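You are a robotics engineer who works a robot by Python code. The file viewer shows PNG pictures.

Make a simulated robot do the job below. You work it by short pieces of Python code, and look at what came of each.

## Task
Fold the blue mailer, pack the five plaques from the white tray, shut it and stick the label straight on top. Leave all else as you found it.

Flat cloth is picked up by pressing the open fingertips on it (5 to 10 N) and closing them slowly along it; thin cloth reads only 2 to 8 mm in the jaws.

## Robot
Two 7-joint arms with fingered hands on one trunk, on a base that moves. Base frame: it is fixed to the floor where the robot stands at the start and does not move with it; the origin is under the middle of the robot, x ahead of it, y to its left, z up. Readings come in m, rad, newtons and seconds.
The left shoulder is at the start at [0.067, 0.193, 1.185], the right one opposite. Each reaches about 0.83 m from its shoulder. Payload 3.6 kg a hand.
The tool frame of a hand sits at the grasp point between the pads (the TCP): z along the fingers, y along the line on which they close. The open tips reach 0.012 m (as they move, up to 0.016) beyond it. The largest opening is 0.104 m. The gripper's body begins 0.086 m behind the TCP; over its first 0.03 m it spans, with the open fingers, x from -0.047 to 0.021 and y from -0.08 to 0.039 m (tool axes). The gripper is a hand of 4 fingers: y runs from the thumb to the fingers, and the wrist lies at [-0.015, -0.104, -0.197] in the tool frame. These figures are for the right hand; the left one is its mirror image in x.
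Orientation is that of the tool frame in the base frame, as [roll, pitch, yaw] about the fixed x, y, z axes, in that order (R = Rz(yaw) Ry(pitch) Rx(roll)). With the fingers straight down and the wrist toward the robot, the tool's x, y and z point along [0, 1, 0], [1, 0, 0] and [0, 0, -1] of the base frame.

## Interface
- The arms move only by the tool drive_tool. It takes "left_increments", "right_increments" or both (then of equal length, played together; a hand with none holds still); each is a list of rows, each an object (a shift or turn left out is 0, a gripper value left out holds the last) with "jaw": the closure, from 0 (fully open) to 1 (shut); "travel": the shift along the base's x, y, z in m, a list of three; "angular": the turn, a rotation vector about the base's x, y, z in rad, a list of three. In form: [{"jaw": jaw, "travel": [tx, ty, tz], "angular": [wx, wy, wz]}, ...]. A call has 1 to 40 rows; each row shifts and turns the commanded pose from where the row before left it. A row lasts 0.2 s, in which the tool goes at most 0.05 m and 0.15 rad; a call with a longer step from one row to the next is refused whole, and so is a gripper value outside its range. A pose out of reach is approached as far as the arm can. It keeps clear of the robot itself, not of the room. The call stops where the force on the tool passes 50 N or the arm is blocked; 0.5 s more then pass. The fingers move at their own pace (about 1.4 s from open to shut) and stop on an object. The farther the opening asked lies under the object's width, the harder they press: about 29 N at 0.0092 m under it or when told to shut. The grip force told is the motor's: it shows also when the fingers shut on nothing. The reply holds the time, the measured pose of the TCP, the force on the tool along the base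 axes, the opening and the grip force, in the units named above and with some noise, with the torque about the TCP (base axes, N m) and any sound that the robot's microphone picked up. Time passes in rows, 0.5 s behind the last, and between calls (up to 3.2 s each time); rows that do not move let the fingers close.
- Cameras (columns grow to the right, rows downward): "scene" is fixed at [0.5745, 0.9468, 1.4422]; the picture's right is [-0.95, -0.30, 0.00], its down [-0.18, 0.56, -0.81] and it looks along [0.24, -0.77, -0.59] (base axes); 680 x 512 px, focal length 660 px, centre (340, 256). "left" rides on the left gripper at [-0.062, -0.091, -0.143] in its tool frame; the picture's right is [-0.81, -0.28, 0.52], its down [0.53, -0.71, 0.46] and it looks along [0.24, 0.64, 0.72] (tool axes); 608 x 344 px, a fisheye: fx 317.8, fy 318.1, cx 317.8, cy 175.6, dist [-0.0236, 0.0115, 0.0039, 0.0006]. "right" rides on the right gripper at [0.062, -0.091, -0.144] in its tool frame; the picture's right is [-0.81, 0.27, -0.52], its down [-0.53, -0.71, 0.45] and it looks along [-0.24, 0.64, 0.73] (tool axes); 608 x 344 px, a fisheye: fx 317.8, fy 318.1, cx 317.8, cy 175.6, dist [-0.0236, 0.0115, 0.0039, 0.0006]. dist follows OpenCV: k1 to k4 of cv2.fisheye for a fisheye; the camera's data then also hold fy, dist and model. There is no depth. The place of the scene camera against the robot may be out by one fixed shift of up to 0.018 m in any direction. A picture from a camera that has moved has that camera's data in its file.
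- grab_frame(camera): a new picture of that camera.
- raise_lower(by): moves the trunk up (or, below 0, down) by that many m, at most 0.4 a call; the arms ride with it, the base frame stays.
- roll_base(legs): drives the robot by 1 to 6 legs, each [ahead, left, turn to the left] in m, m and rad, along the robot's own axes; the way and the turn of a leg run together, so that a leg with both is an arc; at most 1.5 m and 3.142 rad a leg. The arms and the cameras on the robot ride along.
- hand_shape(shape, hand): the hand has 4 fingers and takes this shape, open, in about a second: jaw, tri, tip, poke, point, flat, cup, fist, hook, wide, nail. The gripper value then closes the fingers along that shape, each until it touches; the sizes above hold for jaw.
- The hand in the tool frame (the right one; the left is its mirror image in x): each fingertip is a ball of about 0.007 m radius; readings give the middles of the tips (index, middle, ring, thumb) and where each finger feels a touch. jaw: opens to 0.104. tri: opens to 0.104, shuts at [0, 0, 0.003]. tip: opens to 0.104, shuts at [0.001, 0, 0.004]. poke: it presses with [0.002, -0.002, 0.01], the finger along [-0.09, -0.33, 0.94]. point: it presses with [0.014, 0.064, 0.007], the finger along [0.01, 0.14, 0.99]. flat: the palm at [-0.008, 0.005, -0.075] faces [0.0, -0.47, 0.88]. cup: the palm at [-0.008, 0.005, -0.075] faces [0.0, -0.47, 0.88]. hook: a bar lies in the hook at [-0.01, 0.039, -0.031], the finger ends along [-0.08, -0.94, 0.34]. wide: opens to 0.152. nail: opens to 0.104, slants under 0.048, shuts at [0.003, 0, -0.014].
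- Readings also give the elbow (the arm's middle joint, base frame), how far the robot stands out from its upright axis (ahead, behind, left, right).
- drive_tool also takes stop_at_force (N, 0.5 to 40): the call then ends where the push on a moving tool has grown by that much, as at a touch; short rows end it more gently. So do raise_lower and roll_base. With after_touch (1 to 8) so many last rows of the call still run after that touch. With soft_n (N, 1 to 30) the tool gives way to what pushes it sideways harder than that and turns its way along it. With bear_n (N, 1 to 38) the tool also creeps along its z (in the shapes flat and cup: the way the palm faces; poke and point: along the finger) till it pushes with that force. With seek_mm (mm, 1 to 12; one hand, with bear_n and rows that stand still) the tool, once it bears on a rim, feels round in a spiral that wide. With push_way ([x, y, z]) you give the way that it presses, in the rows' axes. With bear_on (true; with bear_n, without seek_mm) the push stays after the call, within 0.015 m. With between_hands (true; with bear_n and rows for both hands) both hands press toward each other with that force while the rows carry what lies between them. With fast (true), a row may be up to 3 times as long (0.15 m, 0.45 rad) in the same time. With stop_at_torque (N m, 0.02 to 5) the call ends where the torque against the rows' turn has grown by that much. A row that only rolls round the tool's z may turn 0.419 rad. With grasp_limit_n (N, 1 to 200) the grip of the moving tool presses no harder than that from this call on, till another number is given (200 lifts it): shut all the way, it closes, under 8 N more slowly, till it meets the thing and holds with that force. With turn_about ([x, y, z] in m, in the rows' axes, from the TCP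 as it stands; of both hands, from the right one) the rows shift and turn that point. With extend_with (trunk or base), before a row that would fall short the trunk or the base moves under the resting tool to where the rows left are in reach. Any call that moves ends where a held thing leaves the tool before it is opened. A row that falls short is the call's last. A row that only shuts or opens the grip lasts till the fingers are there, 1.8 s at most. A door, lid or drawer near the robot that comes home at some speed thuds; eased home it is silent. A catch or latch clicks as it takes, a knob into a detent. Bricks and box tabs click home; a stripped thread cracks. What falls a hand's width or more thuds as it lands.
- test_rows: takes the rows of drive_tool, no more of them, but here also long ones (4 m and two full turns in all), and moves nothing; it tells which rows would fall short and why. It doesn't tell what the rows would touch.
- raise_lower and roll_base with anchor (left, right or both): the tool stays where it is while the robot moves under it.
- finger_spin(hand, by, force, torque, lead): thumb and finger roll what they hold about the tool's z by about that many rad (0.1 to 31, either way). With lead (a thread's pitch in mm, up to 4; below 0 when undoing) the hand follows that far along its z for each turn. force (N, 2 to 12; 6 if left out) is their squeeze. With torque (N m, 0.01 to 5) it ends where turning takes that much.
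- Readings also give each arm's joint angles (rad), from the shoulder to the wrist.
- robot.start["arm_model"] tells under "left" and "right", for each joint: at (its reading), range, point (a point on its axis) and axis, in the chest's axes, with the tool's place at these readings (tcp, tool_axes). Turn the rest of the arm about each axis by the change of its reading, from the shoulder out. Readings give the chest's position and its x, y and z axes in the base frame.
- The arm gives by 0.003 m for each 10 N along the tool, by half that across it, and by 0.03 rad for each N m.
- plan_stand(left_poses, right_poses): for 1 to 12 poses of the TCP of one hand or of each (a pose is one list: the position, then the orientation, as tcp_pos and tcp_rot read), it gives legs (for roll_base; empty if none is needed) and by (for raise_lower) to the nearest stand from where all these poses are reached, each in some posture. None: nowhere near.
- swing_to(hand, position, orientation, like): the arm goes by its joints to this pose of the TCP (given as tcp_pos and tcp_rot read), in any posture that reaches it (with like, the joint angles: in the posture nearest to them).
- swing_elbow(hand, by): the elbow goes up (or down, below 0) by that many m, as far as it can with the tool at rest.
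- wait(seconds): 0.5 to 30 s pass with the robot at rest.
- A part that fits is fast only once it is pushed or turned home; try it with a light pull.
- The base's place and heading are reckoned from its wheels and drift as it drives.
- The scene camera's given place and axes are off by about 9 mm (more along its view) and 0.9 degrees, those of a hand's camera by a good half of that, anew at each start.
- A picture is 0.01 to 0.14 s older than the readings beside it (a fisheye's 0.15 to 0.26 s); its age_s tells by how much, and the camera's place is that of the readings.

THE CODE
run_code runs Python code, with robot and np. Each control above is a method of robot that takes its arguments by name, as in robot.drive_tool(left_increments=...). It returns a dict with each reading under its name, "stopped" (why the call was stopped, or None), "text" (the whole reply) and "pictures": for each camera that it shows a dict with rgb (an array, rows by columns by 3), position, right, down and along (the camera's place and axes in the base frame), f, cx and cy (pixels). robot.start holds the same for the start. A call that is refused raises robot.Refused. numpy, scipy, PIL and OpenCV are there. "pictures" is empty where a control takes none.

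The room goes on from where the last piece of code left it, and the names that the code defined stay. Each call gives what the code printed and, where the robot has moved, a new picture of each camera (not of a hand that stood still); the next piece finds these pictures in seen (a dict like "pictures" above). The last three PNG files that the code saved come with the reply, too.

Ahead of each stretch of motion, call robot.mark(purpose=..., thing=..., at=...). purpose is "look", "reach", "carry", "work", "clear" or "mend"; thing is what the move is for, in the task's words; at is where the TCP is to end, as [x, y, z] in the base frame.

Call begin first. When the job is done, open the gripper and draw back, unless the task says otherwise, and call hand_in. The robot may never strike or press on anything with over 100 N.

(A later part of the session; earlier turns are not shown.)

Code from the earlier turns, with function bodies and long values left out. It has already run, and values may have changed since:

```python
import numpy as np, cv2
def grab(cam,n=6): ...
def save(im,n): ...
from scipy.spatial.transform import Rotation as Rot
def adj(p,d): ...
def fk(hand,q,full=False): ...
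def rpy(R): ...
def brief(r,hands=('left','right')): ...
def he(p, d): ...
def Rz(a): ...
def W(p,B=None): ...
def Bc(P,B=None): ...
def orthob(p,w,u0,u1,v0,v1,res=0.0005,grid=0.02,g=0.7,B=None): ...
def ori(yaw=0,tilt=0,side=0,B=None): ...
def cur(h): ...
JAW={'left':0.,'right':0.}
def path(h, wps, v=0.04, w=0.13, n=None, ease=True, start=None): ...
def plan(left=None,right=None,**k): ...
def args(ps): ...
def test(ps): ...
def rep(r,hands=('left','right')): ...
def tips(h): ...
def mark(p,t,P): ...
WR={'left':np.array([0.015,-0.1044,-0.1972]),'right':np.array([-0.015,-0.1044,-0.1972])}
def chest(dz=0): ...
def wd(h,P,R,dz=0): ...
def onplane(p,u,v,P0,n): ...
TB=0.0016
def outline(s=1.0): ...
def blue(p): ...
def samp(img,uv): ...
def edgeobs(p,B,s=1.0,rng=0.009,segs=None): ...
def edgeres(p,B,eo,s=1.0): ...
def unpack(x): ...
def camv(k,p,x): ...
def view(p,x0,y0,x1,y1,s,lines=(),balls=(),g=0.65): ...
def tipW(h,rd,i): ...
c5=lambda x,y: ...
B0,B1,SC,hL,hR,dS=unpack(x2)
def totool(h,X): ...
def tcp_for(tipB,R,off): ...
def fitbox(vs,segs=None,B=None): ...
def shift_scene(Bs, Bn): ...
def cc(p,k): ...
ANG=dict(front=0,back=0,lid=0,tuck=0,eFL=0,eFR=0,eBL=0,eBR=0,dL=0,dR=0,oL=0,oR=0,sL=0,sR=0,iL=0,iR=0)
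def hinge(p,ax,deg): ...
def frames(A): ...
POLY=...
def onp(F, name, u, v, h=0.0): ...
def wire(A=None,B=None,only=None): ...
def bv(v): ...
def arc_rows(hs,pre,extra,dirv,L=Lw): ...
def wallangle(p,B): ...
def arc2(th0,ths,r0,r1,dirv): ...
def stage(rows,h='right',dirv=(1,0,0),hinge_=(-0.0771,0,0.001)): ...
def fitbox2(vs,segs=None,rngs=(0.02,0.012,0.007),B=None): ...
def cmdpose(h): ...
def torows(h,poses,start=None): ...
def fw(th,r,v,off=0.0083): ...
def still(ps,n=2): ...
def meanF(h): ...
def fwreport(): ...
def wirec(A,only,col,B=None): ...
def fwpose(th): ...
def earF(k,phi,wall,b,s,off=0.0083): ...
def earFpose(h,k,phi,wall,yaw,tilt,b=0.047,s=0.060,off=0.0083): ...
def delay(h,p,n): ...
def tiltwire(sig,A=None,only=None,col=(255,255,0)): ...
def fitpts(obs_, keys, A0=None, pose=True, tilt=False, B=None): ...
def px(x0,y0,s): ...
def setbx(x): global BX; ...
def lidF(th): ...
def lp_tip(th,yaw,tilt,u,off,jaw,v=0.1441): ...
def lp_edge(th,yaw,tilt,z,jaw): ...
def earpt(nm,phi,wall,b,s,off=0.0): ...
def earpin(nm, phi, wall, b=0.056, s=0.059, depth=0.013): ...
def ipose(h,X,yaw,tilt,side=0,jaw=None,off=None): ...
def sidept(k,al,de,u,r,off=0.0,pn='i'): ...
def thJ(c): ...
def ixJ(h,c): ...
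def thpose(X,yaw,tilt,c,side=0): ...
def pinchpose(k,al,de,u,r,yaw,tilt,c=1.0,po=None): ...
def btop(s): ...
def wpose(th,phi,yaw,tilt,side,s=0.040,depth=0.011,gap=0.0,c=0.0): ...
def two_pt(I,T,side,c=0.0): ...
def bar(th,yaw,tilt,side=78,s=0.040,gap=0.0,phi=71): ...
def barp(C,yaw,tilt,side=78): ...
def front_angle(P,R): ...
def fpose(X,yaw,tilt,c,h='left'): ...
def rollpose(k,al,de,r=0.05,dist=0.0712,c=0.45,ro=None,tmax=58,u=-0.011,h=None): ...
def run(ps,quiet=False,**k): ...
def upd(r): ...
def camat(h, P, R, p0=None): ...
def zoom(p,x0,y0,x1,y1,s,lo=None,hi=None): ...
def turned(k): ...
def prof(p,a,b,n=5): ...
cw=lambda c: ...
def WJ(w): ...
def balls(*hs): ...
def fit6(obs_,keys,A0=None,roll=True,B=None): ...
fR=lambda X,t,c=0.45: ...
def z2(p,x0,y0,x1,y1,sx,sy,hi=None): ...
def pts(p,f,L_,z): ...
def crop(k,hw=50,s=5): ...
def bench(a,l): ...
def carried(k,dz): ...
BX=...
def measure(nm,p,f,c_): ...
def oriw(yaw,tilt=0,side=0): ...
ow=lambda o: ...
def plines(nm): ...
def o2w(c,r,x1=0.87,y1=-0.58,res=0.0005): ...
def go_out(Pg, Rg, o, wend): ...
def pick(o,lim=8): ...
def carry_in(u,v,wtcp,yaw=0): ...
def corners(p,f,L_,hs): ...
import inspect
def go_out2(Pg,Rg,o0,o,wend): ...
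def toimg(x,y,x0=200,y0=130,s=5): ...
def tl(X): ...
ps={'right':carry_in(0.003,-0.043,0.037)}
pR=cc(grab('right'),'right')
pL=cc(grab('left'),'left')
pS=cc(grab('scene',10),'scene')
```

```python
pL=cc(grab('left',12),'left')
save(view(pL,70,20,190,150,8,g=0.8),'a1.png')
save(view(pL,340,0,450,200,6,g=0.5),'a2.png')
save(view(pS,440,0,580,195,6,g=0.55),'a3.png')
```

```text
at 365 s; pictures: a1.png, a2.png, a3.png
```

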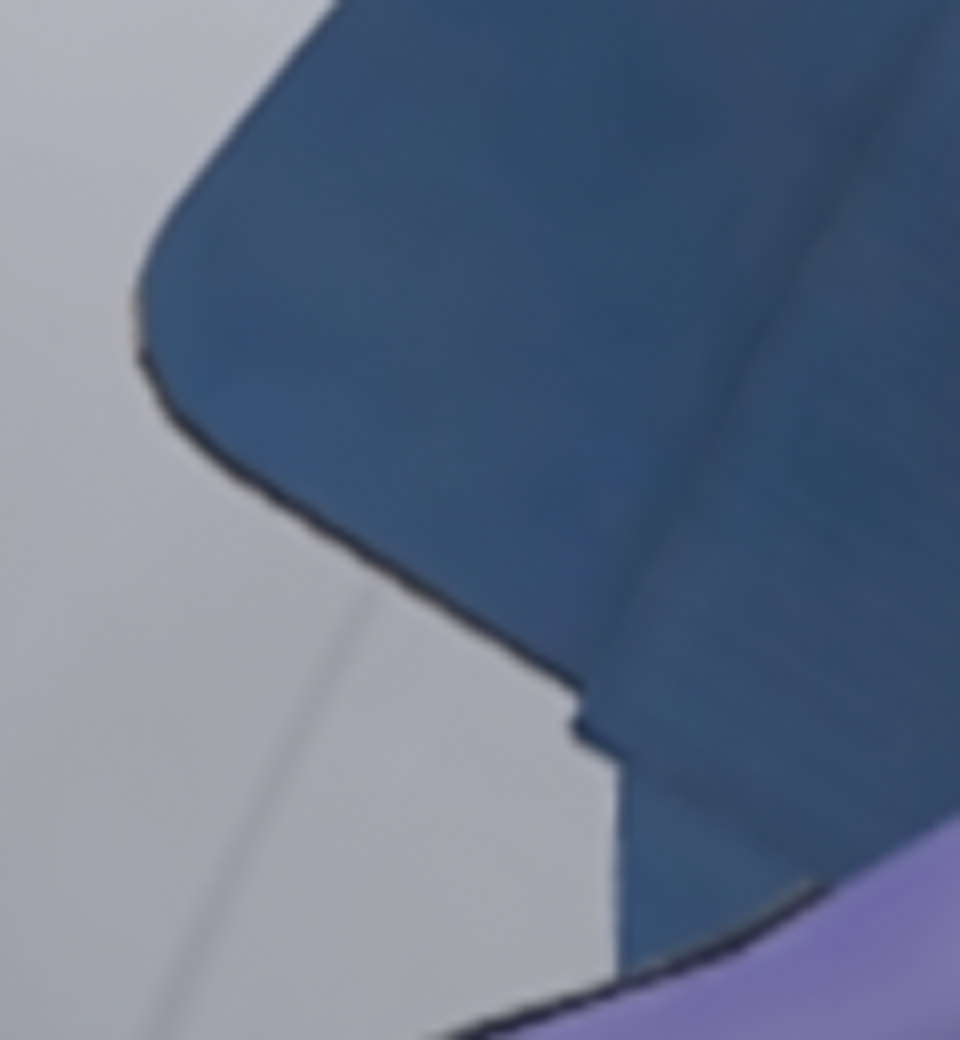

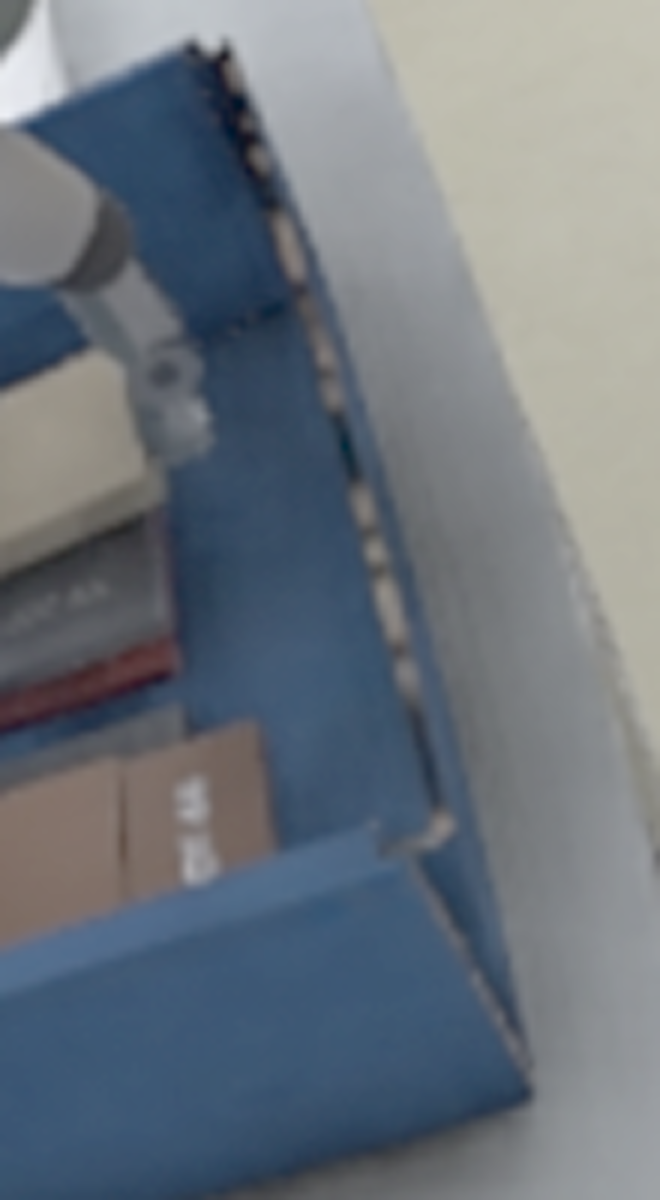

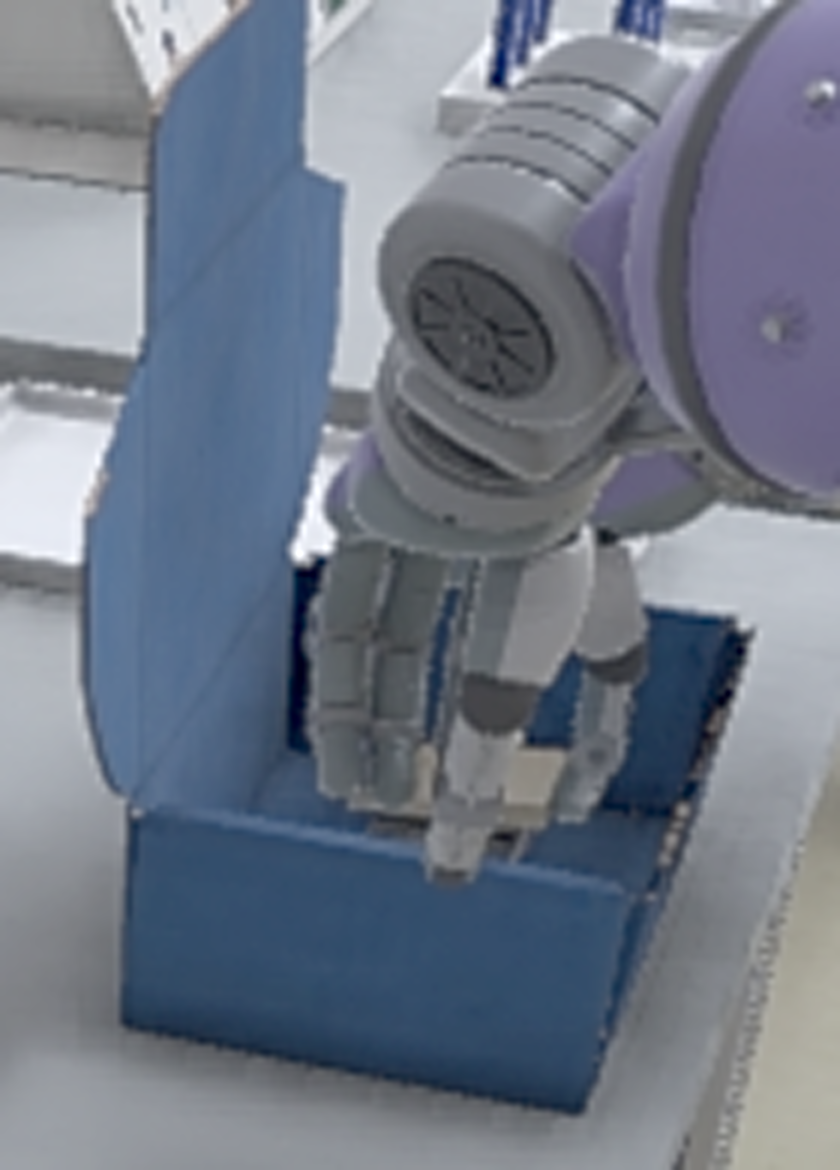

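```python
a=px(70,20,8); b=px(340,0,6); c=px(0,0,2)
obs=[(pL,'lid',(0.3095,0.111),a(575,730)),(pL,'lid',(0.302,0.111),a(622,758)),(pL,'tuck',(0.3095,0.106),a(583,692)),(pL,'tuck',(0.376,0.1),a(143,362)),
     (pL,'oL',(-0.0785,0.12),b(530,1095)),(pL,'oL',(-0.0785,0.2005),b(412,862)),(pL,'front',(-0.158,0.1175),b(452,835)),(pL,'front',(-0.158,-0.1175),b(228,42)),
     (pR,'iL',(0.0715,0.283),c(305,120))]
x=fit6(obs,['front','back','lid'],roll=False)
print(POLY['front'],POLY['back'])
```

```text
du dv [-0.0022  0.0014] yaw 0.22 roll 0.00 {'front': 84.1, 'back': 94.6, 'lid': -14.8} res [-0.2, -1.1, 0.9, -0.7, 0.7, -0.5, -3.0, 0.7, 0.4, 0.8, -2.3, -1.0, -1.4, -1.0, 1.7, -0.8, -2.2, -0.2]
[(-0.0775, -0.1175), (-0.157, -0.1175), (-0.157, -0.011), (-0.149, -0.008), (-0.146, 0), (-0.149, 0.008), (-0.157, 0.011), (-0.157, 0.1175), (-0.0775, 0.1175)] [(0.0775, -0.1175), (0.158, -0.1175), (0.158, 0.1175), (0.0775, 0.1175)]
at 365 s; pictures: none, as the robot has not moved
```

```python
A0=dict(ANG,lid=0.0)
x=fit6(obs,['front','back'],A0=A0,roll=False)
# scene-only check of the lid's lean
s_=px(440,0,6)
obsS=[(pS,'oL',(-0.0785,0.12),s_(582,1110)),(pS,'oL',(0.0785,0.12),s_(122,1024)),(pS,'oL',(-0.0785,0.2005),s_(625,893)),(pS,'front',(-0.157,-0.1175),s_(753,628)),(pS,'dR',(0.278,-0.18),s_(345,187)),(pS,'dR',(0.302,-0.111),s_(303,168)),(pS,'dL',(0.278,0.18),s_(88,515)),(pS,'back',(0.158,0.1175),s_(131,808)),(pS,'sR',(-0.075,-0.2005),s_(733,618))]
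xs=fit6(obsS,['front','back'],A0=A0,roll=False)
xs2=fit6(obsS,['front','back','lid'],A0=A0,roll=False)
```

```text
du dv [-0.0025  0.0016] yaw 0.31 roll 0.00 {'front': 84.3, 'back': 84.5} res [-2.4, -1.3, -1.5, -0.5, -1.5, -0.7, -3.3, -3.2, 0.9, 0.7, -1.8, -1.1, -1.3, -1.1, 1.5, -0.8, -2.8, -0.1]
du dv [-0.0007  0.0035] yaw 1.37 roll -0.00 {'front': 85.1, 'back': 85.1} res [0.5, 1.0, -0.5, 0.2, 0.7, 0.3, 0.1, -0.4, 0.1, -1.4, 0.6, -0.4, -0.5, 0.5, -0.3, -0.7, -0.7, -0.4]
du dv [-0.0006  0.0035] yaw 1.33 roll -0.00 {'front': 85.1, 'back': 85.9, 'lid': -1.3} res [0.4, 1.0, -0.6, 0.2, 0.6, 0.3, 0.1, -0.4, 0.1, -1.3, 0.5, -0.4, -0.6, 0.5, 0.2, -0.6, -0.7, -0.4]
at 365 s; pictures: none, as the robot has not moved
```

```python
Bold=dict(BX); 
Bs={'C':W([xs[0],xs[1],0])[:2],'th':BX['th']+np.radians(xs[2])}
setbx([-0.0022,0.0015,0.3]); shift_scene(Bs,BX)
ANG.update(front=84.6,back=84.8,lid=0.0)
LL=0.1515*SC
def Hn(back): b=np.radians(back); return np.array([0.0775*SC+0.0805*SC*np.cos(b),0,0.0008+0.0805*SC*np.sin(b)])
def an(th): t=np.radians(th); return np.array([-np.cos(t),0,np.sin(t)]),np.array([-np.sin(t),0,-np.cos(t)])
def RB(Rb): return Rz(BX['th'])@Rb
def tuckpose(psi,tau,t=0.04,v=-0.04,th=95.2,back=84.8,side=0):
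    a,n=an(th); K=Hn(back)+LL*a; p=np.radians(psi); d=a*np.cos(p)+n*np.sin(p); R=ori(0,tau,side)
    return W(K+t*d+[0,v,0])-0.003*R[:,2],R
def flappose(h,phi,th,back,sig=45,dl=0,aa=0.10,s=0.045,off=0):
    m=1 if h=='left' else -1; a,n=an(th); ev=np.array([0,m,0.]); p=np.radians(phi); sg=np.radians(sig)
    es=ev*np.cos(p)+n*np.sin(p); y=-n*np.cos(p)+ev*np.sin(p); z=-(a*np.cos(sg)+es*np.sin(sg))
    X=Hn(back)+aa*a+0.111*SC*ev+s*es+off*y; d=np.radians(dl)
    z2=z*np.cos(d)-y*np.sin(d); y2=y*np.cos(d)+z*np.sin(d); R=RB(np.c_[np.cross(y2,z2),y2,z2])
    return W(X)-0.003*R[:,2],R
def pl6(P,R): return [float(t) for t in np.r_[P,Rot.from_matrix(R).as_euler('xyz')]]
for h in('left','right'):
    for k in [(0,95,85,45,0),(45,95,85,45,5),(95,95,85,45,25),(95,70,88,45,25),(95,45,88,40,25)]:
        P,R=flappose(h,*k); print(h,k,Bc(P).round(3),'wrist',Bc(P+R@WR[h]).round(3),'wd %.3f'%wd(h,P,R))
Lp=[pl6(*flappose('left',*k)) for k in [(0,95,85,45,0),(45,95,85,45,5),(95,95,85,45,25),(95,70,88,45,25),(95,45,88,40,25)]]
Rp=[pl6(*flappose('right',*k)) for k in [(0,95,85,45,0),(45,95,85,45,5),(95,95,85,45,25),(95,70,88,45,25),(95,45,88,40,25)]]
Tp=[pl6(*tuckpose(*k)) for k in [(0,12,0.09),(0,12),(50,65),(100,72)]]
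print(robot.plan_stand(left_poses=Lp,right_poses=Rp)['text'])
print(robot.plan_stand(right_poses=Tp)['text'])
print(robot.plan_stand(left_poses=Lp,right_poses=Rp+Tp)['text'])
print(robot.start['arm_model'])
```

```text
{'C': array([ 0.6   , -0.3774]), 'th': np.float64(-0.12042771838760875)} -6.900000000000001
left (0, 95, 85, 45, 0) [0.093 0.158 0.182] wrist [0.    0.308 0.32 ] wd 0.387
left (45, 95, 85, 45, 5) [0.06  0.144 0.185] wrist [-0.099  0.193  0.334] wd 0.250
left (95, 95, 85, 45, 25) [0.046 0.108 0.186] wrist [-0.107  0.082  0.347] wd 0.233
left (95, 70, 88, 45, 25) [0.001 0.108 0.161] wrist [-0.206  0.082  0.242] wd 0.206
left (95, 45, 88, 40, 25) [-0.025  0.108  0.12 ] wrist [-0.248  0.083  0.126] wd 0.290
right (0, 95, 85, 45, 0) [ 0.093 -0.158  0.182] wrist [ 0.    -0.308  0.32 ] wd 0.346
right (45, 95, 85, 45, 5) [ 0.06  -0.144  0.185] wrist [-0.099 -0.193  0.334] wd 0.253
right (95, 95, 85, 45, 25) [ 0.046 -0.108  0.186] wrist [-0.107 -0.082  0.347] wd 0.294
right (95, 70, 88, 45, 25) [ 0.001 -0.108  0.161] wrist [-0.206 -0.082  0.242] wd 0.272
right (95, 45, 88, 40, 25) [-0.025 -0.108  0.12 ] wrist [-0.248 -0.083  0.126] wd 0.340
legs: []
by: 0.1
legs: []
by: 0.0
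legs: []
by: 0.1
{'left': {'at': [1.45246, 0.30002, -0.69621, 1.69087, 0.44995, -1.75598, 0.71401], 'range': [[-1.15192, 2.96706], [-0.40143, 2.56563], [-2.56563, 2.56563], [0.03491, 2.51327], [-2.86234, 2.86234], [-2.00713, 2.00713], [-3.00197, 3.00197]], 'point': [[0.02, 0.1246, 0.0], [0.02, 0.1926, 0.0], [0.1088, 0.2203, -0.0106], [0.3241, 0.267, -0.0136], [0.3676, 0.2141, 0.0546], [0.3996, 0.088, 0.201], [0.4489, 0.088, 0.1767]], 'axis': [[0.0, -1.0, 0.0], [0.1181, 0.0, 0.993], [-0.9486, -0.2956, 0.1128], [0.1495, -0.733, -0.6636], [-0.1632, 0.6437, -0.7477], [-0.2895, -0.7557, -0.5874], [-0.897, 0.0, 0.4421]], 'slides': [False, False, False, False, False, False, False], 'tcp': [0.5816, 0.073, 0.0719], 'tool_axes': [[0.0, 1.0, 0.0], [0.8929, 0.0, 0.4503], [0.4503, 0.0, -0.8929]]}, 'right': {'at': [-0.04608, 1.07984, 0.66706, 2.50821, 1.02119, -1.42524, 0.57334], 'range': [[-1.15192, 2.96706], [-0.40143, 2.56563], [-2.56563, 2.56563], [0.03491, 2.51327], [-2.86234, 2.86234], [-2.00713, 2.00713], [-3.00197, 3.00197]], 'point': [[0.02, -0.1246, 0.0], [0.02, -0.1926, 0.0], [0.018, -0.2752, -0.0441], [0.0368, -0.4763, -0.1321], [0.1013, -0.4488, -0.0655], [0.1986, -0.3434, 0.0678], [0.248, -0.3434, 0.0436]], 'axis': [[0.0, -1.0, 0.0], [-0.9989, 0.0, 0.046], [-0.0217, -0.8819, -0.4709], [-0.5862, -0.3703, 0.7206], [0.4968, 0.5382, 0.6808], [0.2394, -0.839, 0.4886], [0.8974, -0.0008, -0.4412]], 'slides': [False, False, False, False, False, False, False], 'tcp': [0.3808, -0.3286, -0.0611], 'tool_axes': [[-0.0001, 1.0, -0.0021], [0.8924, 0.0011, 0.4512], [0.4512, -0.0018, -0.8924]]}}
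at 365 s; pictures: scene
```

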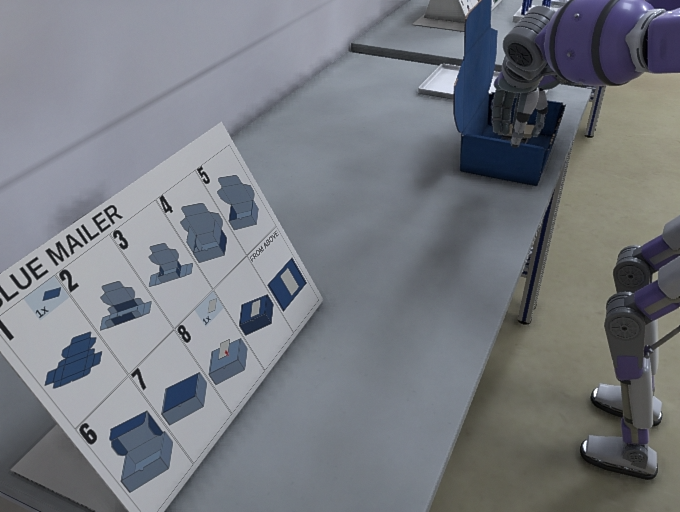

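```python
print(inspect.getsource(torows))
def keysX2(h,sig0=45,sig1=40,dl=25):
    return [flappose(h,*k) for k in [(0,95,85,sig0,0),(25,95,85,sig0,0),(50,95,85,sig0,8),(75,93,85,sig0,18),(95,90,85,sig0,dl),(95,70,88,(sig0+sig1)/2,dl),(95,45,88,sig1,dl)]]
def testshift(wl,wr,D):
    d=-bv(D)
    n=max(len(wl),len(wr)); wl=wl+[wl[-1]]*(n-len(wl)); wr=wr+[wr[-1]]*(n-len(wr))
    ps={'left':[(P+d,R,0.5) for P,R in wl],'right':[(P+d,R,0.5) for P,R in wr]}
    print('wd L',[round(wd('left',P,R),2) for P,R,_ in ps['left']]);print('wd R',[round(wd('right',P,R),2) for P,R,_ in ps['right']])
    return test(ps)
P,R=cur('right'); PL,RL=cur('left')
for D in ([-0.16,0.07,0],[-0.2,0.07,0],[-0.12,0.07,0]):
    wr=[(W([0.0,-0.04,0.15]),R),tuckpose(0,12,0.09),tuckpose(0,12),tuckpose(50,65),tuckpose(100,72),(W([-0.03,-0.1,0.25]),ori(0,50)),(W([0.06,-0.24,0.24]),flappose('right',0,95,85)[1])]+keysX2('right')
    wl=[(PL,RL)]*6+[(W([0.06,0.24,0.24]),flappose('left',0,95,85)[1])]+keysX2('left')
    print(D); testshift(wl,wr,D)
```

```text
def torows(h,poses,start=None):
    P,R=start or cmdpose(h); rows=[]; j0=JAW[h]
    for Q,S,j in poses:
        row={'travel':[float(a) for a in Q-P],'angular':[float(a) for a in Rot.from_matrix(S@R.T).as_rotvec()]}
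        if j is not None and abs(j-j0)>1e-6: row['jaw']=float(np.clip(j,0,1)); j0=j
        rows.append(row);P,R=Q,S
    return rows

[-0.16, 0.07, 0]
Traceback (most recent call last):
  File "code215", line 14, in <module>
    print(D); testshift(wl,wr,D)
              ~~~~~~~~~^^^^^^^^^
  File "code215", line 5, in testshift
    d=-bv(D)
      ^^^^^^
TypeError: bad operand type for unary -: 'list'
at 365 s; pictures: none, as the robot has not moved
```

```python
def testshift(wl,wr,D):
    d=-(Rz(BX['th'])@np.array(D,float))
    n=max(len(wl),len(wr)); wl=wl+[wl[-1]]*(n-len(wl)); wr=wr+[wr[-1]]*(n-len(wr))
    ps={'left':[(P+d,R,0.5) for P,R in wl],'right':[(P+d,R,0.5) for P,R in wr]}
    print('wd L',[float(round(wd('left',P,R),2)) for P,R,_ in ps['left']]);print('wd R',[float(round(wd('right',P,R),2)) for P,R,_ in ps['right']])
    return test(ps)
for D in ([-0.16,0.07,0],[-0.2,0.07,0],[-0.12,0.07,0]):
    wr=[(W([0.0,-0.04,0.15]),R),tuckpose(0,12,0.09),tuckpose(0,12),tuckpose(50,65),tuckpose(100,72),(W([-0.03,-0.1,0.25]),ori(0,50)),(W([0.06,-0.24,0.24]),flappose('right',0,95,85)[1])]+keysX2('right')
    wl=[(PL,RL)]*6+[(W([0.06,0.24,0.24]),flappose('left',0,95,85)[1])]+keysX2('left')
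    print(D); testshift(wl,wr,D)
```

```text
[-0.16, 0.07, 0]
wd L [0.46, 0.46, 0.46, 0.46, 0.46, 0.46, 0.5, 0.51, 0.43, 0.39, 0.38, 0.38, 0.34, 0.38]
wd R [0.42, 0.48, 0.47, 0.39, 0.41, 0.28, 0.5, 0.51, 0.43, 0.4, 0.39, 0.39, 0.35, 0.38]
{'left': 14, 'right': 14} every row is in reach
left fingertips at the last pose, as now bent (base frame): [[0.753, -0.337, 0.906], [0.751, -0.339, 0.888], [0.746, -0.337, 0.871], [0.729, -0.377, 0.903]]
right fingertips at the last pose, as now bent (base frame): [[0.726, -0.605, 0.903], [0.725, -0.606, 0.886], [0.718, -0.598, 0.87], [0.706, -0.535, 0.904]]
[-0.2, 0.07, 0]
wd L [0.5, 0.5, 0.5, 0.5, 0.5, 0.5, 0.53, 0.55, 0.47, 0.43, 0.42, 0.42, 0.38, 0.41]
wd R [0.45, 0.52, 0.51, 0.43, 0.45, 0.31, 0.54, 0.55, 0.47, 0.44, 0.42, 0.42, 0.38, 0.41]
{'left': 14, 'right': 14} every row is in reach
left fingertips at the last pose, as now bent (base frame): [[0.792, -0.342, 0.906], [0.79, -0.344, 0.888], [0.786, -0.342, 0.871], [0.769, -0.382, 0.903]]
right fingertips at the last pose, as now bent (base frame): [[0.765, -0.61, 0.903], [0.765, -0.611, 0.886], [0.757, -0.603, 0.87], [0.746, -0.54, 0.904]]
[-0.12, 0.07, 0]
wd L [0.42, 0.42, 0.42, 0.42, 0.42, 0.42, 0.46, 0.47, 0.39, 0.35, 0.34, 0.35, 0.31, 0.36]
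wd R [0.38, 0.45, 0.44, 0.36, 0.38, 0.24, 0.47, 0.47, 0.39, 0.36, 0.35, 0.35, 0.31, 0.36]
{'left': 14, 'right': 14} every row is in reach
left fingertips at the last pose, as now bent (base frame): [[0.713, -0.332, 0.906], [0.711, -0.334, 0.888], [0.706, -0.332, 0.871], [0.69, -0.373, 0.903]]
right fingertips at the last pose, as now bent (base frame): [[0.686, -0.6, 0.903], [0.685, -0.601, 0.886], [0.678, -0.593, 0.87], [0.666, -0.53, 0.904]]
at 365 s; pictures: scene
```

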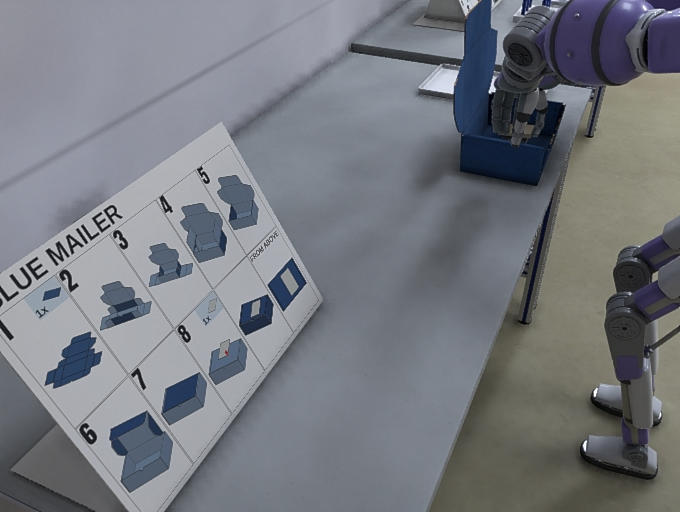

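```python
P,R=cur('right'); b=Bc(P); j0=JAW['right']; o0=0.076; JAW['right']=ow(o0)
wps=[(W([b[0],b[1],0.10]),R,ow(o0)),(W([0.008,-0.04,0.22]),ori(0,6),ow(0.07)),(W([0.035,-0.04,0.315]),ori(0,12),ow(0.06))]
pr=[(P+[0,0,-0.001],R,ow(o0-0.008)),(P+[0,0,-0.001],R,ow(o0)),(P+[0,0,0.003],R,ow(o0))]+path('right',wps,v=0.04,start=(P+[0,0,0.003],R)); JAW['right']=j0
ps={'right':pr}; t=test(ps)
if 'every row' in t:
    mark('clear','tan plaque',pr[-1][0]); r=run(ps)
    pL=cc(grab('left'),'left'); save(view(pL,250,0,480,230,4),'a3.png')
```

```text
{'right': 11} every row is in reach
right fingertips at the last pose, as now bent (base frame): [[0.667, -0.421, 1.099], [0.667, -0.438, 1.1], [0.656, -0.454, 1.102], [0.595, -0.418, 1.085]]
t 367.8 stopped: None
  right box [ 0.033  -0.0426  0.3165] F [ 0.4 -0.2  0.7] M [ 0.03 -0.03  0.  ] w 0.0593 gf 0.2
    tips [[0.0698, -0.0367, 0.3198], [0.0707, -0.0536, 0.3206], [0.0698, -0.0708, 0.324], [-0.0025, -0.0422, 0.3056]]
  * right joints allow a turn about the tool's z of [1.396, -4.363]
at 368 s; pictures: scene, right, a3.png
```

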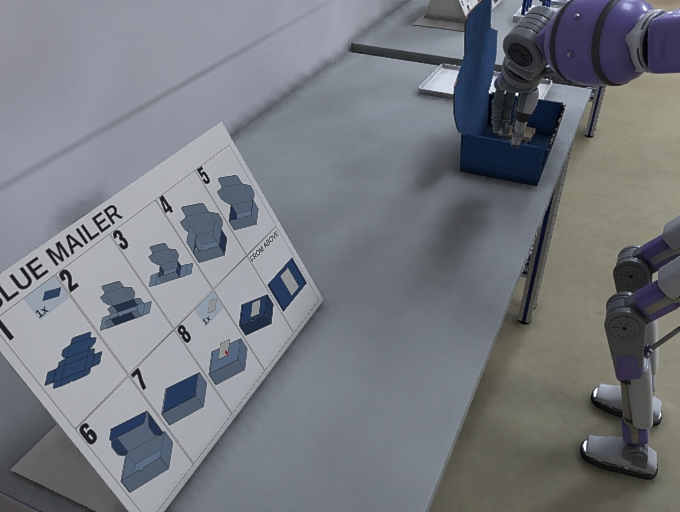

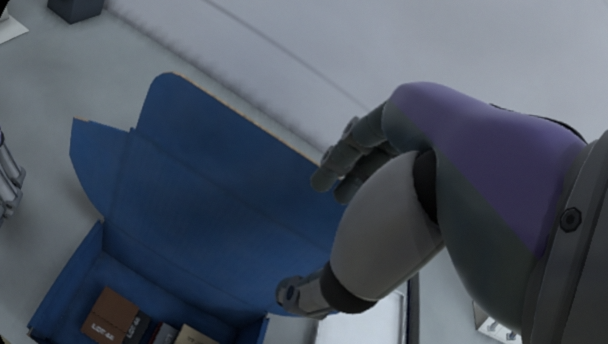

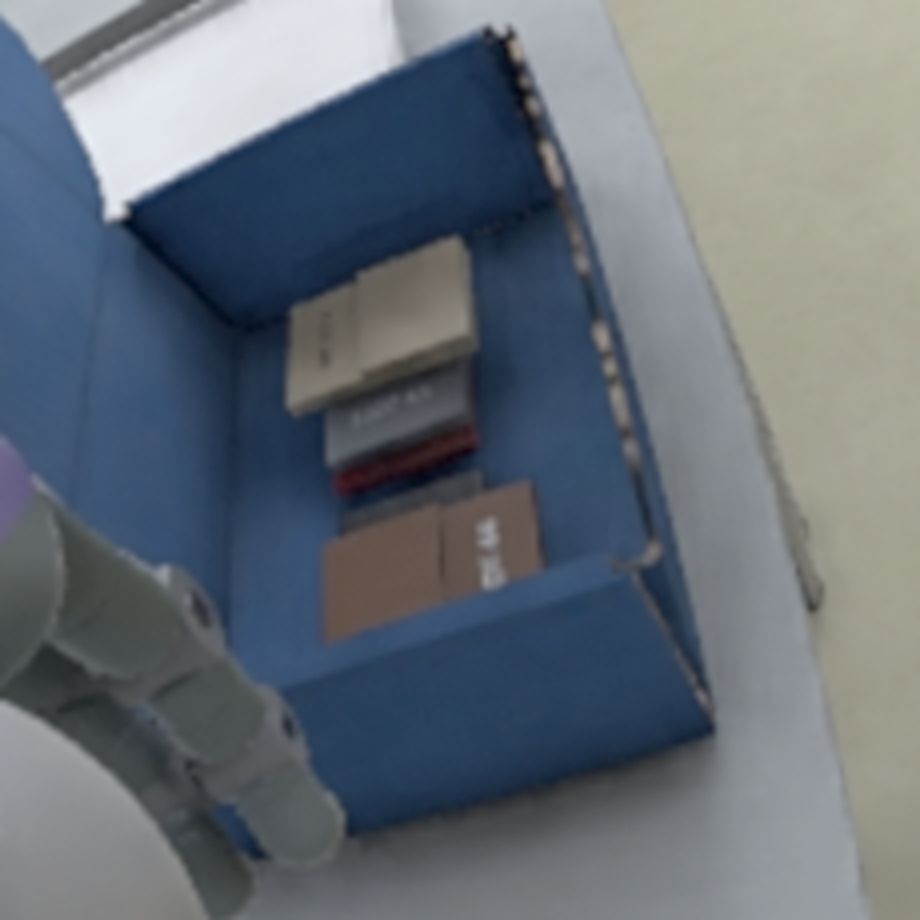

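```python
pL0=cc(grab('left',8),'left'); pR0=cc(grab('right',8),'right'); pS0=cc(grab('scene',8),'scene')
mark('reach','tuck flap of the mailer',tuckpose(0,12)[0])
r=upd(robot.roll_base(legs=[[-0.15,0.07,0.0]],anchor='both')); rep(r); print(r['robot x, y, heading'],r['chest position'])
pL=cc(grab('left',8),'left'); pR=cc(grab('right',8),'right')
save(view(pL,60,0,480,240,3,lines=wire(only=['lid','tuck','dL','dR','oL','oR','iR','back','front'])),'a2.png')
save(view(pR,0,40,420,344,3,lines=wire(only=['lid','tuck','dL','dR','oL','iL','iR','back','front']),g=0.5),'a3.png')
```

```text
t 371.6 stopped: None
  left box [-0.025   0.2107  0.1405] F [ 0.  -1.  -0.2] M [0.02 0.04 0.02] w 0.0289 gf 0.1
    tips [[-0.0239, 0.1866, 0.1367], [-0.0074, 0.1932, 0.1368], [0.0082, 0.1982, 0.1397], [-0.0328, 0.2325, 0.1376]]
  right box [ 0.0371 -0.0459  0.3156] F [ 0.  -0.9 -0.6] M [ 0.   -0.01 -0.03] w 0.0596 gf 0.0
    tips [[0.0739, -0.0401, 0.3192], [0.0734, -0.057, 0.3194], [0.0738, -0.0742, 0.3233], [0.0006, -0.0458, 0.3044]]
[0.0582, -0.31, -0.135] [0.1076, -0.3168, 1.1932]
at 372 s; pictures: scene, right, left, a2.png, a3.png
```

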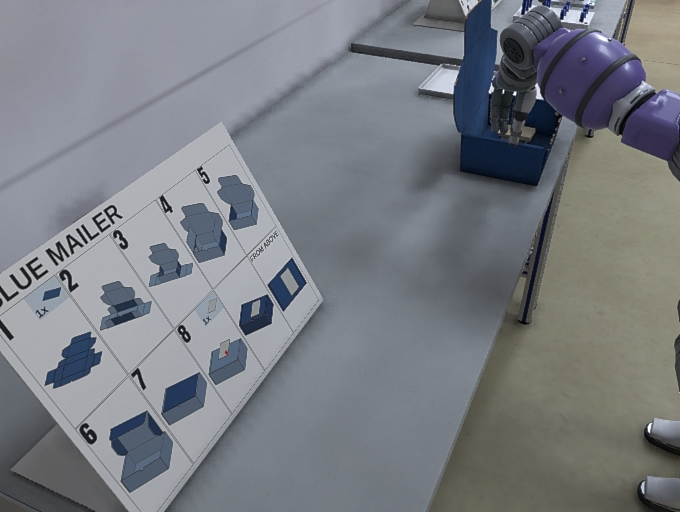

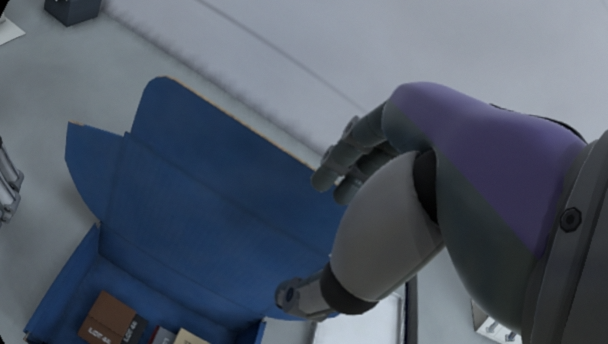

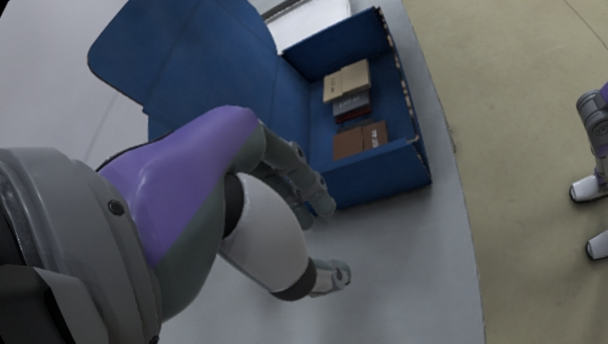

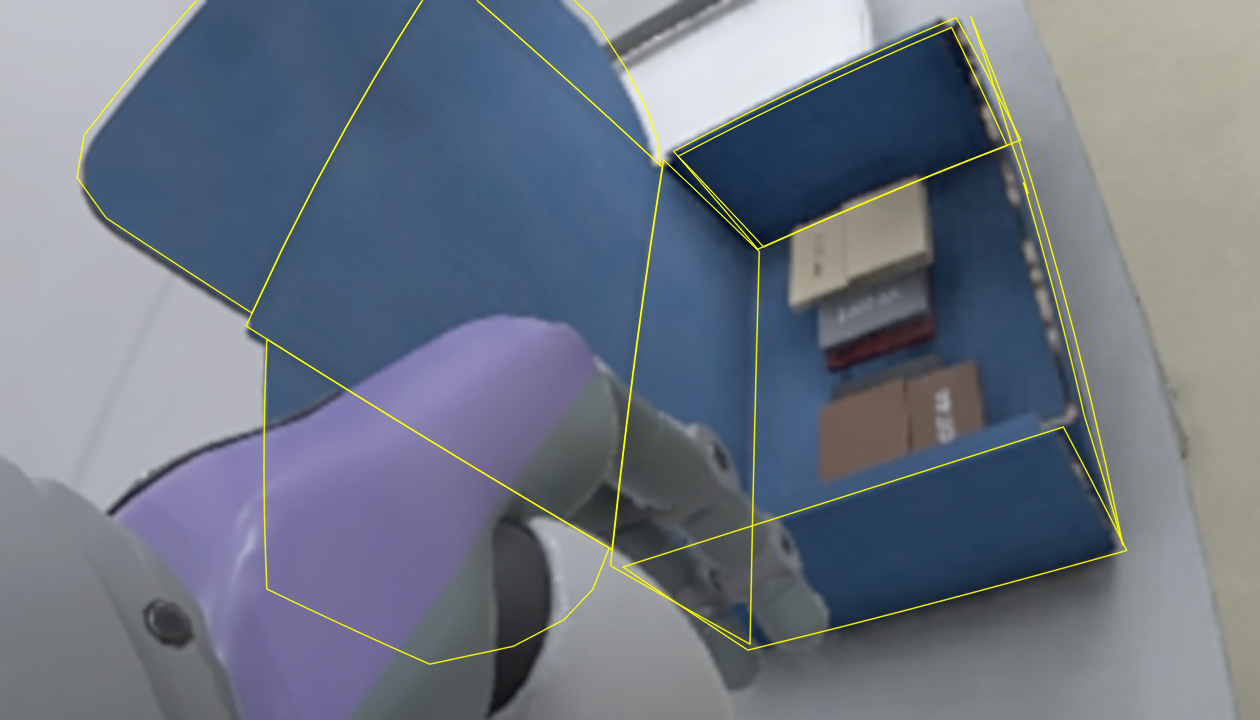

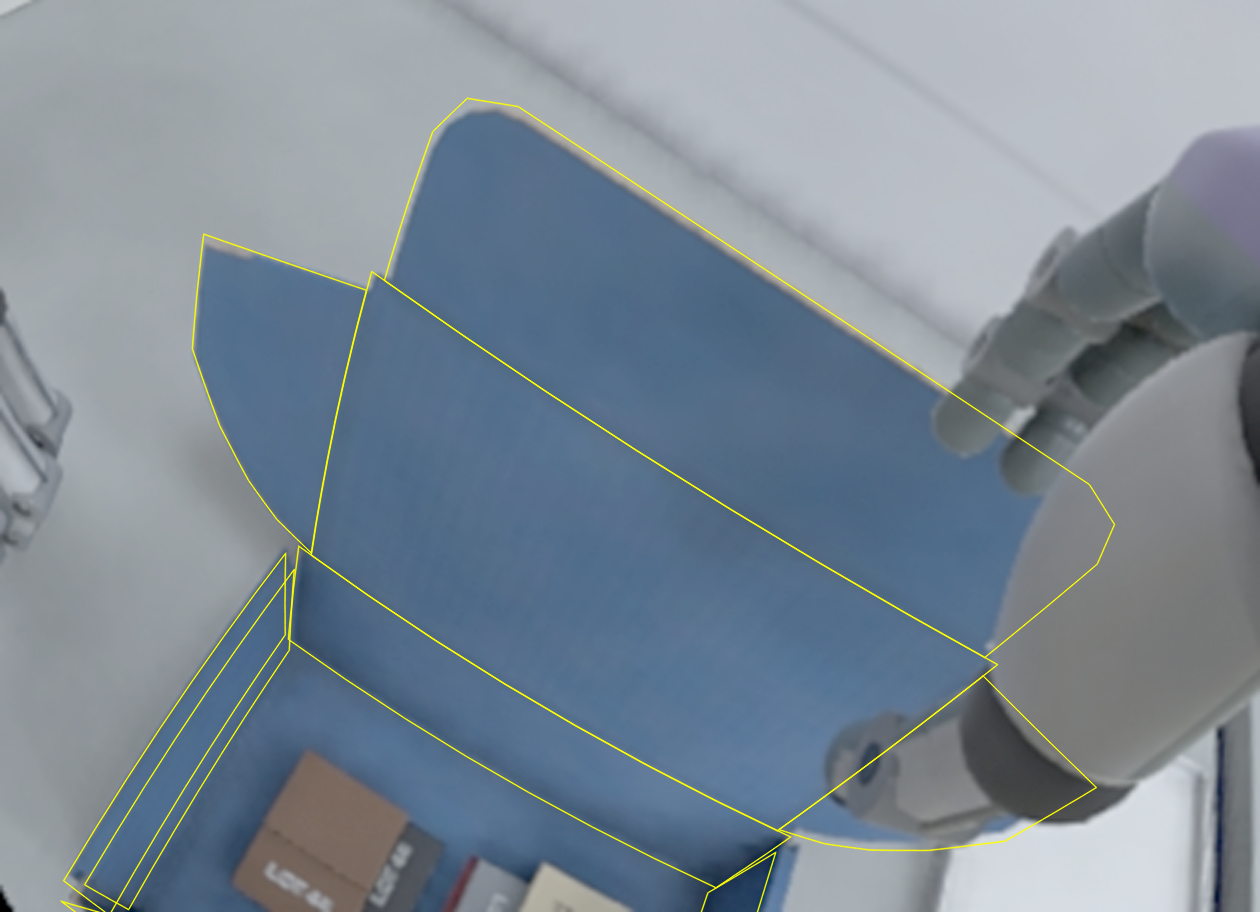

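```python
a=px(60,0,3); b=px(0,40,3)
obs=[(pL,'oL',(-0.0785,0.12),a(1117,553)),(pL,'lid',(0.3095,0.111),a(249,332)),(pL,'front',(-0.157,0.1175),a(1076,415)),(pL,'front',(-0.157,-0.1175),a(957,20)),(pL,'back',(0.158,-0.1175),a(657,163)),
     (pR,'dL',(0.278,0.18),b(203,243)),(pR,'dL',(0.224,0.18),b(194,352)),(pR,'lid',(0.3095,0.111),b(373,277)),(pR,'back',(0.158,0.1175),b(299,549)),(pR,'oL',(-0.0785,0.2005),b(67,878))]
x=fit6(obs,['front','back'],roll=False)
x1=fit6(obs[:5],['front','back'],roll=False); x2=fit6(obs[5:],['back'],roll=False)
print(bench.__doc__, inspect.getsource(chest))
```

```text
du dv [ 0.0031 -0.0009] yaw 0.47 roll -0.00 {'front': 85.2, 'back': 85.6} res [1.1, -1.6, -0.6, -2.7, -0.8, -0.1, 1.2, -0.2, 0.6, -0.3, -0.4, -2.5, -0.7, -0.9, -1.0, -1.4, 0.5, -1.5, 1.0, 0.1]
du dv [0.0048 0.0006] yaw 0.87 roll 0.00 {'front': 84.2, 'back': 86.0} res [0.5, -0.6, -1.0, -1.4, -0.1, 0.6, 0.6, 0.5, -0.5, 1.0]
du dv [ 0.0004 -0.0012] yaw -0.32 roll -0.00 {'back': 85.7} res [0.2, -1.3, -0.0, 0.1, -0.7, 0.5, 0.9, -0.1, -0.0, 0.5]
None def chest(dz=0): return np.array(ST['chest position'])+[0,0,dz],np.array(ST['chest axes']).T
at 372 s; pictures: none, as the robot has not moved
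```

```python
Bs=dict(BX); setbx([0.003,-0.001,0.4]); shift_scene(Bs,BX); ANG.update(front=85,back=85.5,lid=0.0)
TK=dict(th=94.5,back=85.5)
G,Rg=tuckpose(0,12,**TK); g=Bc(G); print(g)
wps=[(W([0.075,-0.041,0.319]),Rg,ow(0.055)),(W([0.096,-0.04,0.303]),Rg,ow(0.042)),(G,Rg,ow(0.022))]
pr=path('right',wps,v=0.03)+[(G,Rg,1.0),(G,Rg,1.0)]
ps={'right':pr}; t=test(ps)
if 'every row' in t:
    mark('reach','tuck flap of the mailer',G); r=run(ps,grasp_limit_n=14)
    pL=cc(grab('left'),'left'); save(view(pL,60,0,480,240,3,lines=wire(only=['lid','tuck','oL','front']),balls=balls('right')),'a2.png')
```

```text
{'C': array([ 0.6028, -0.3787]), 'th': np.float64(-0.11344640137963144)} -6.500000000000001
[ 0.0977 -0.04    0.2737]
{'right': 7} every row is in reach
right fingertips at the last pose, as now bent (base frame): [[0.733, -0.427, 1.06], [0.731, -0.444, 1.06], [0.729, -0.461, 1.064], [0.659, -0.425, 1.045]]
t 374.7 stopped: None
  right box [ 0.0973 -0.0377  0.2739] F [-1.2 -0.   0. ] M [-0.02  0.06  0.01] w 0.0 gf 13.0
    tips [[0.1009, -0.0332, 0.2711], [0.1023, -0.0496, 0.2718], [0.1019, -0.0658, 0.275], [0.0888, -0.0381, 0.2691]]
  * left_mean force [0.56, -0.16, -0.23]
  * right_mean force [-0.62, 0.43, -0.59]
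  * right_touch [[0.005, -0.0015, 0.0035], [-0.0112, -0.0014, 0.0004], [-0.028, -0.001, -0.0003], [-0.0007, -0.005, 0.0045]]
  * right joints allow a turn about the tool's z of [1.571, -1.92]
at 375 s; pictures: scene, right, a2.png
```

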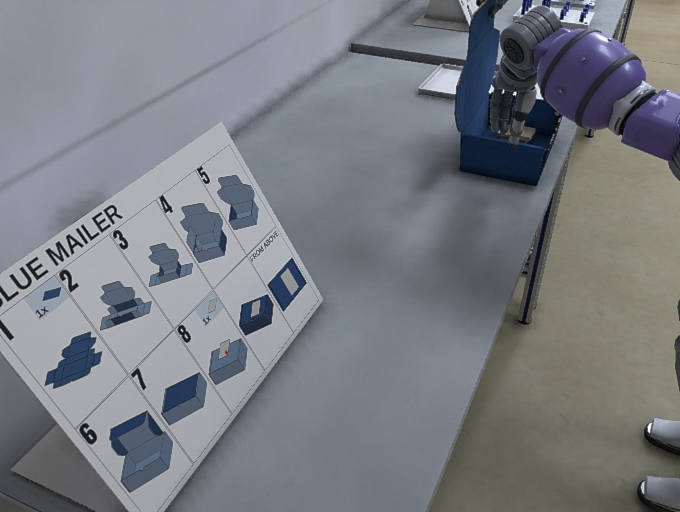

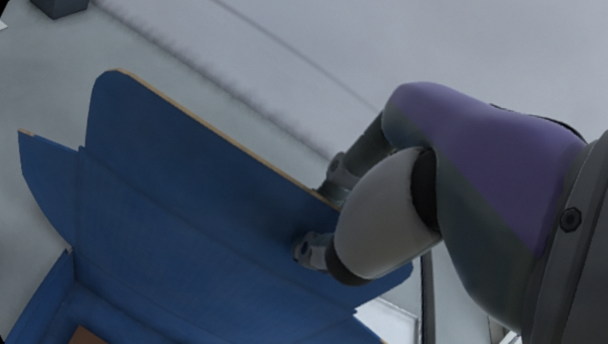

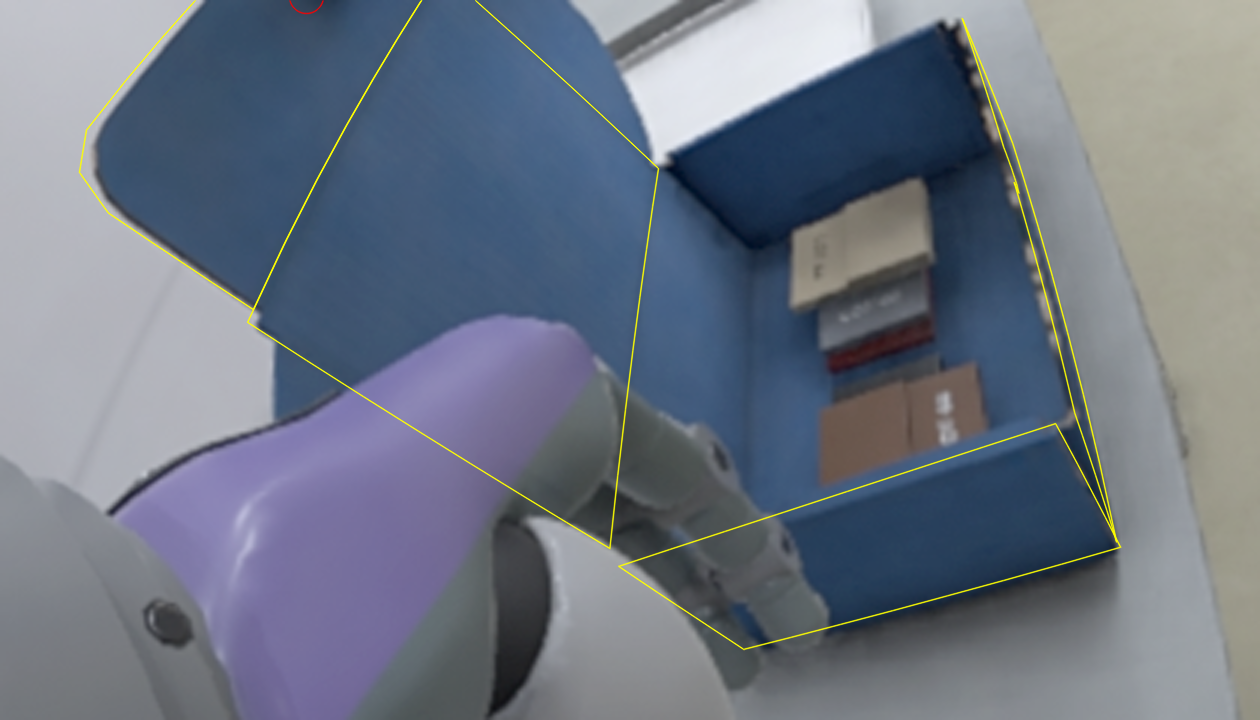

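```python
ks=[(2,16),(6,23),(12,30),(19,37),(26,44),(33,51),(41,58),(48,63)]
pr=[tuckpose(p,t,v=-0.038,**TK)+(1.0,) for p,t in ks]
ps={'right':pr}; t=test(ps)
if 'every row' in t:
    mark('work','tuck flap of the mailer',tuckpose(100,72,**TK)[0]); r=run(ps,stop_at_force=18)
    pL=cc(grab('left'),'left'); pS=cc(grab('scene'),'scene'); A=dict(ANG,tuck=48)
    save(view(pL,60,0,480,240,3,lines=wire(A,only=['lid','tuck','oL','front']),balls=balls('right')),'a2.png')
    save(view(pS,430,0,600,200,4,lines=wire(A,only=['lid','tuck','oL','front'])),'a1.png')
```

```text
{'right': 8} every row is in reach
right fingertips at the last pose, as now bent (base frame): [[0.668, -0.421, 1.044], [0.666, -0.437, 1.046], [0.662, -0.453, 1.048], [0.661, -0.425, 1.033]]
t 376.9 stopped: None
  right box [ 0.0646 -0.0385  0.2611] F [-1.1  0.6  1.9] M [-0.01  0.22  0.06] w 0.0 gf 14.4
    tips [[0.069, -0.0343, 0.2627], [0.0695, -0.0504, 0.2636], [0.0682, -0.0659, 0.2654], [0.0629, -0.0389, 0.2514]]
  * right_touch [[0.0056, 0.0051, -0.0213], [-0.0111, -0.0009, 0.0017], [-0.0282, -0.0004, -0.0012], [0.0003, -0.0054, 0.0041]]
  * right joints allow a turn about the tool's z of [2.618, -1.92]
at 377 s; pictures: scene, right, a2.png, a1.png
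```

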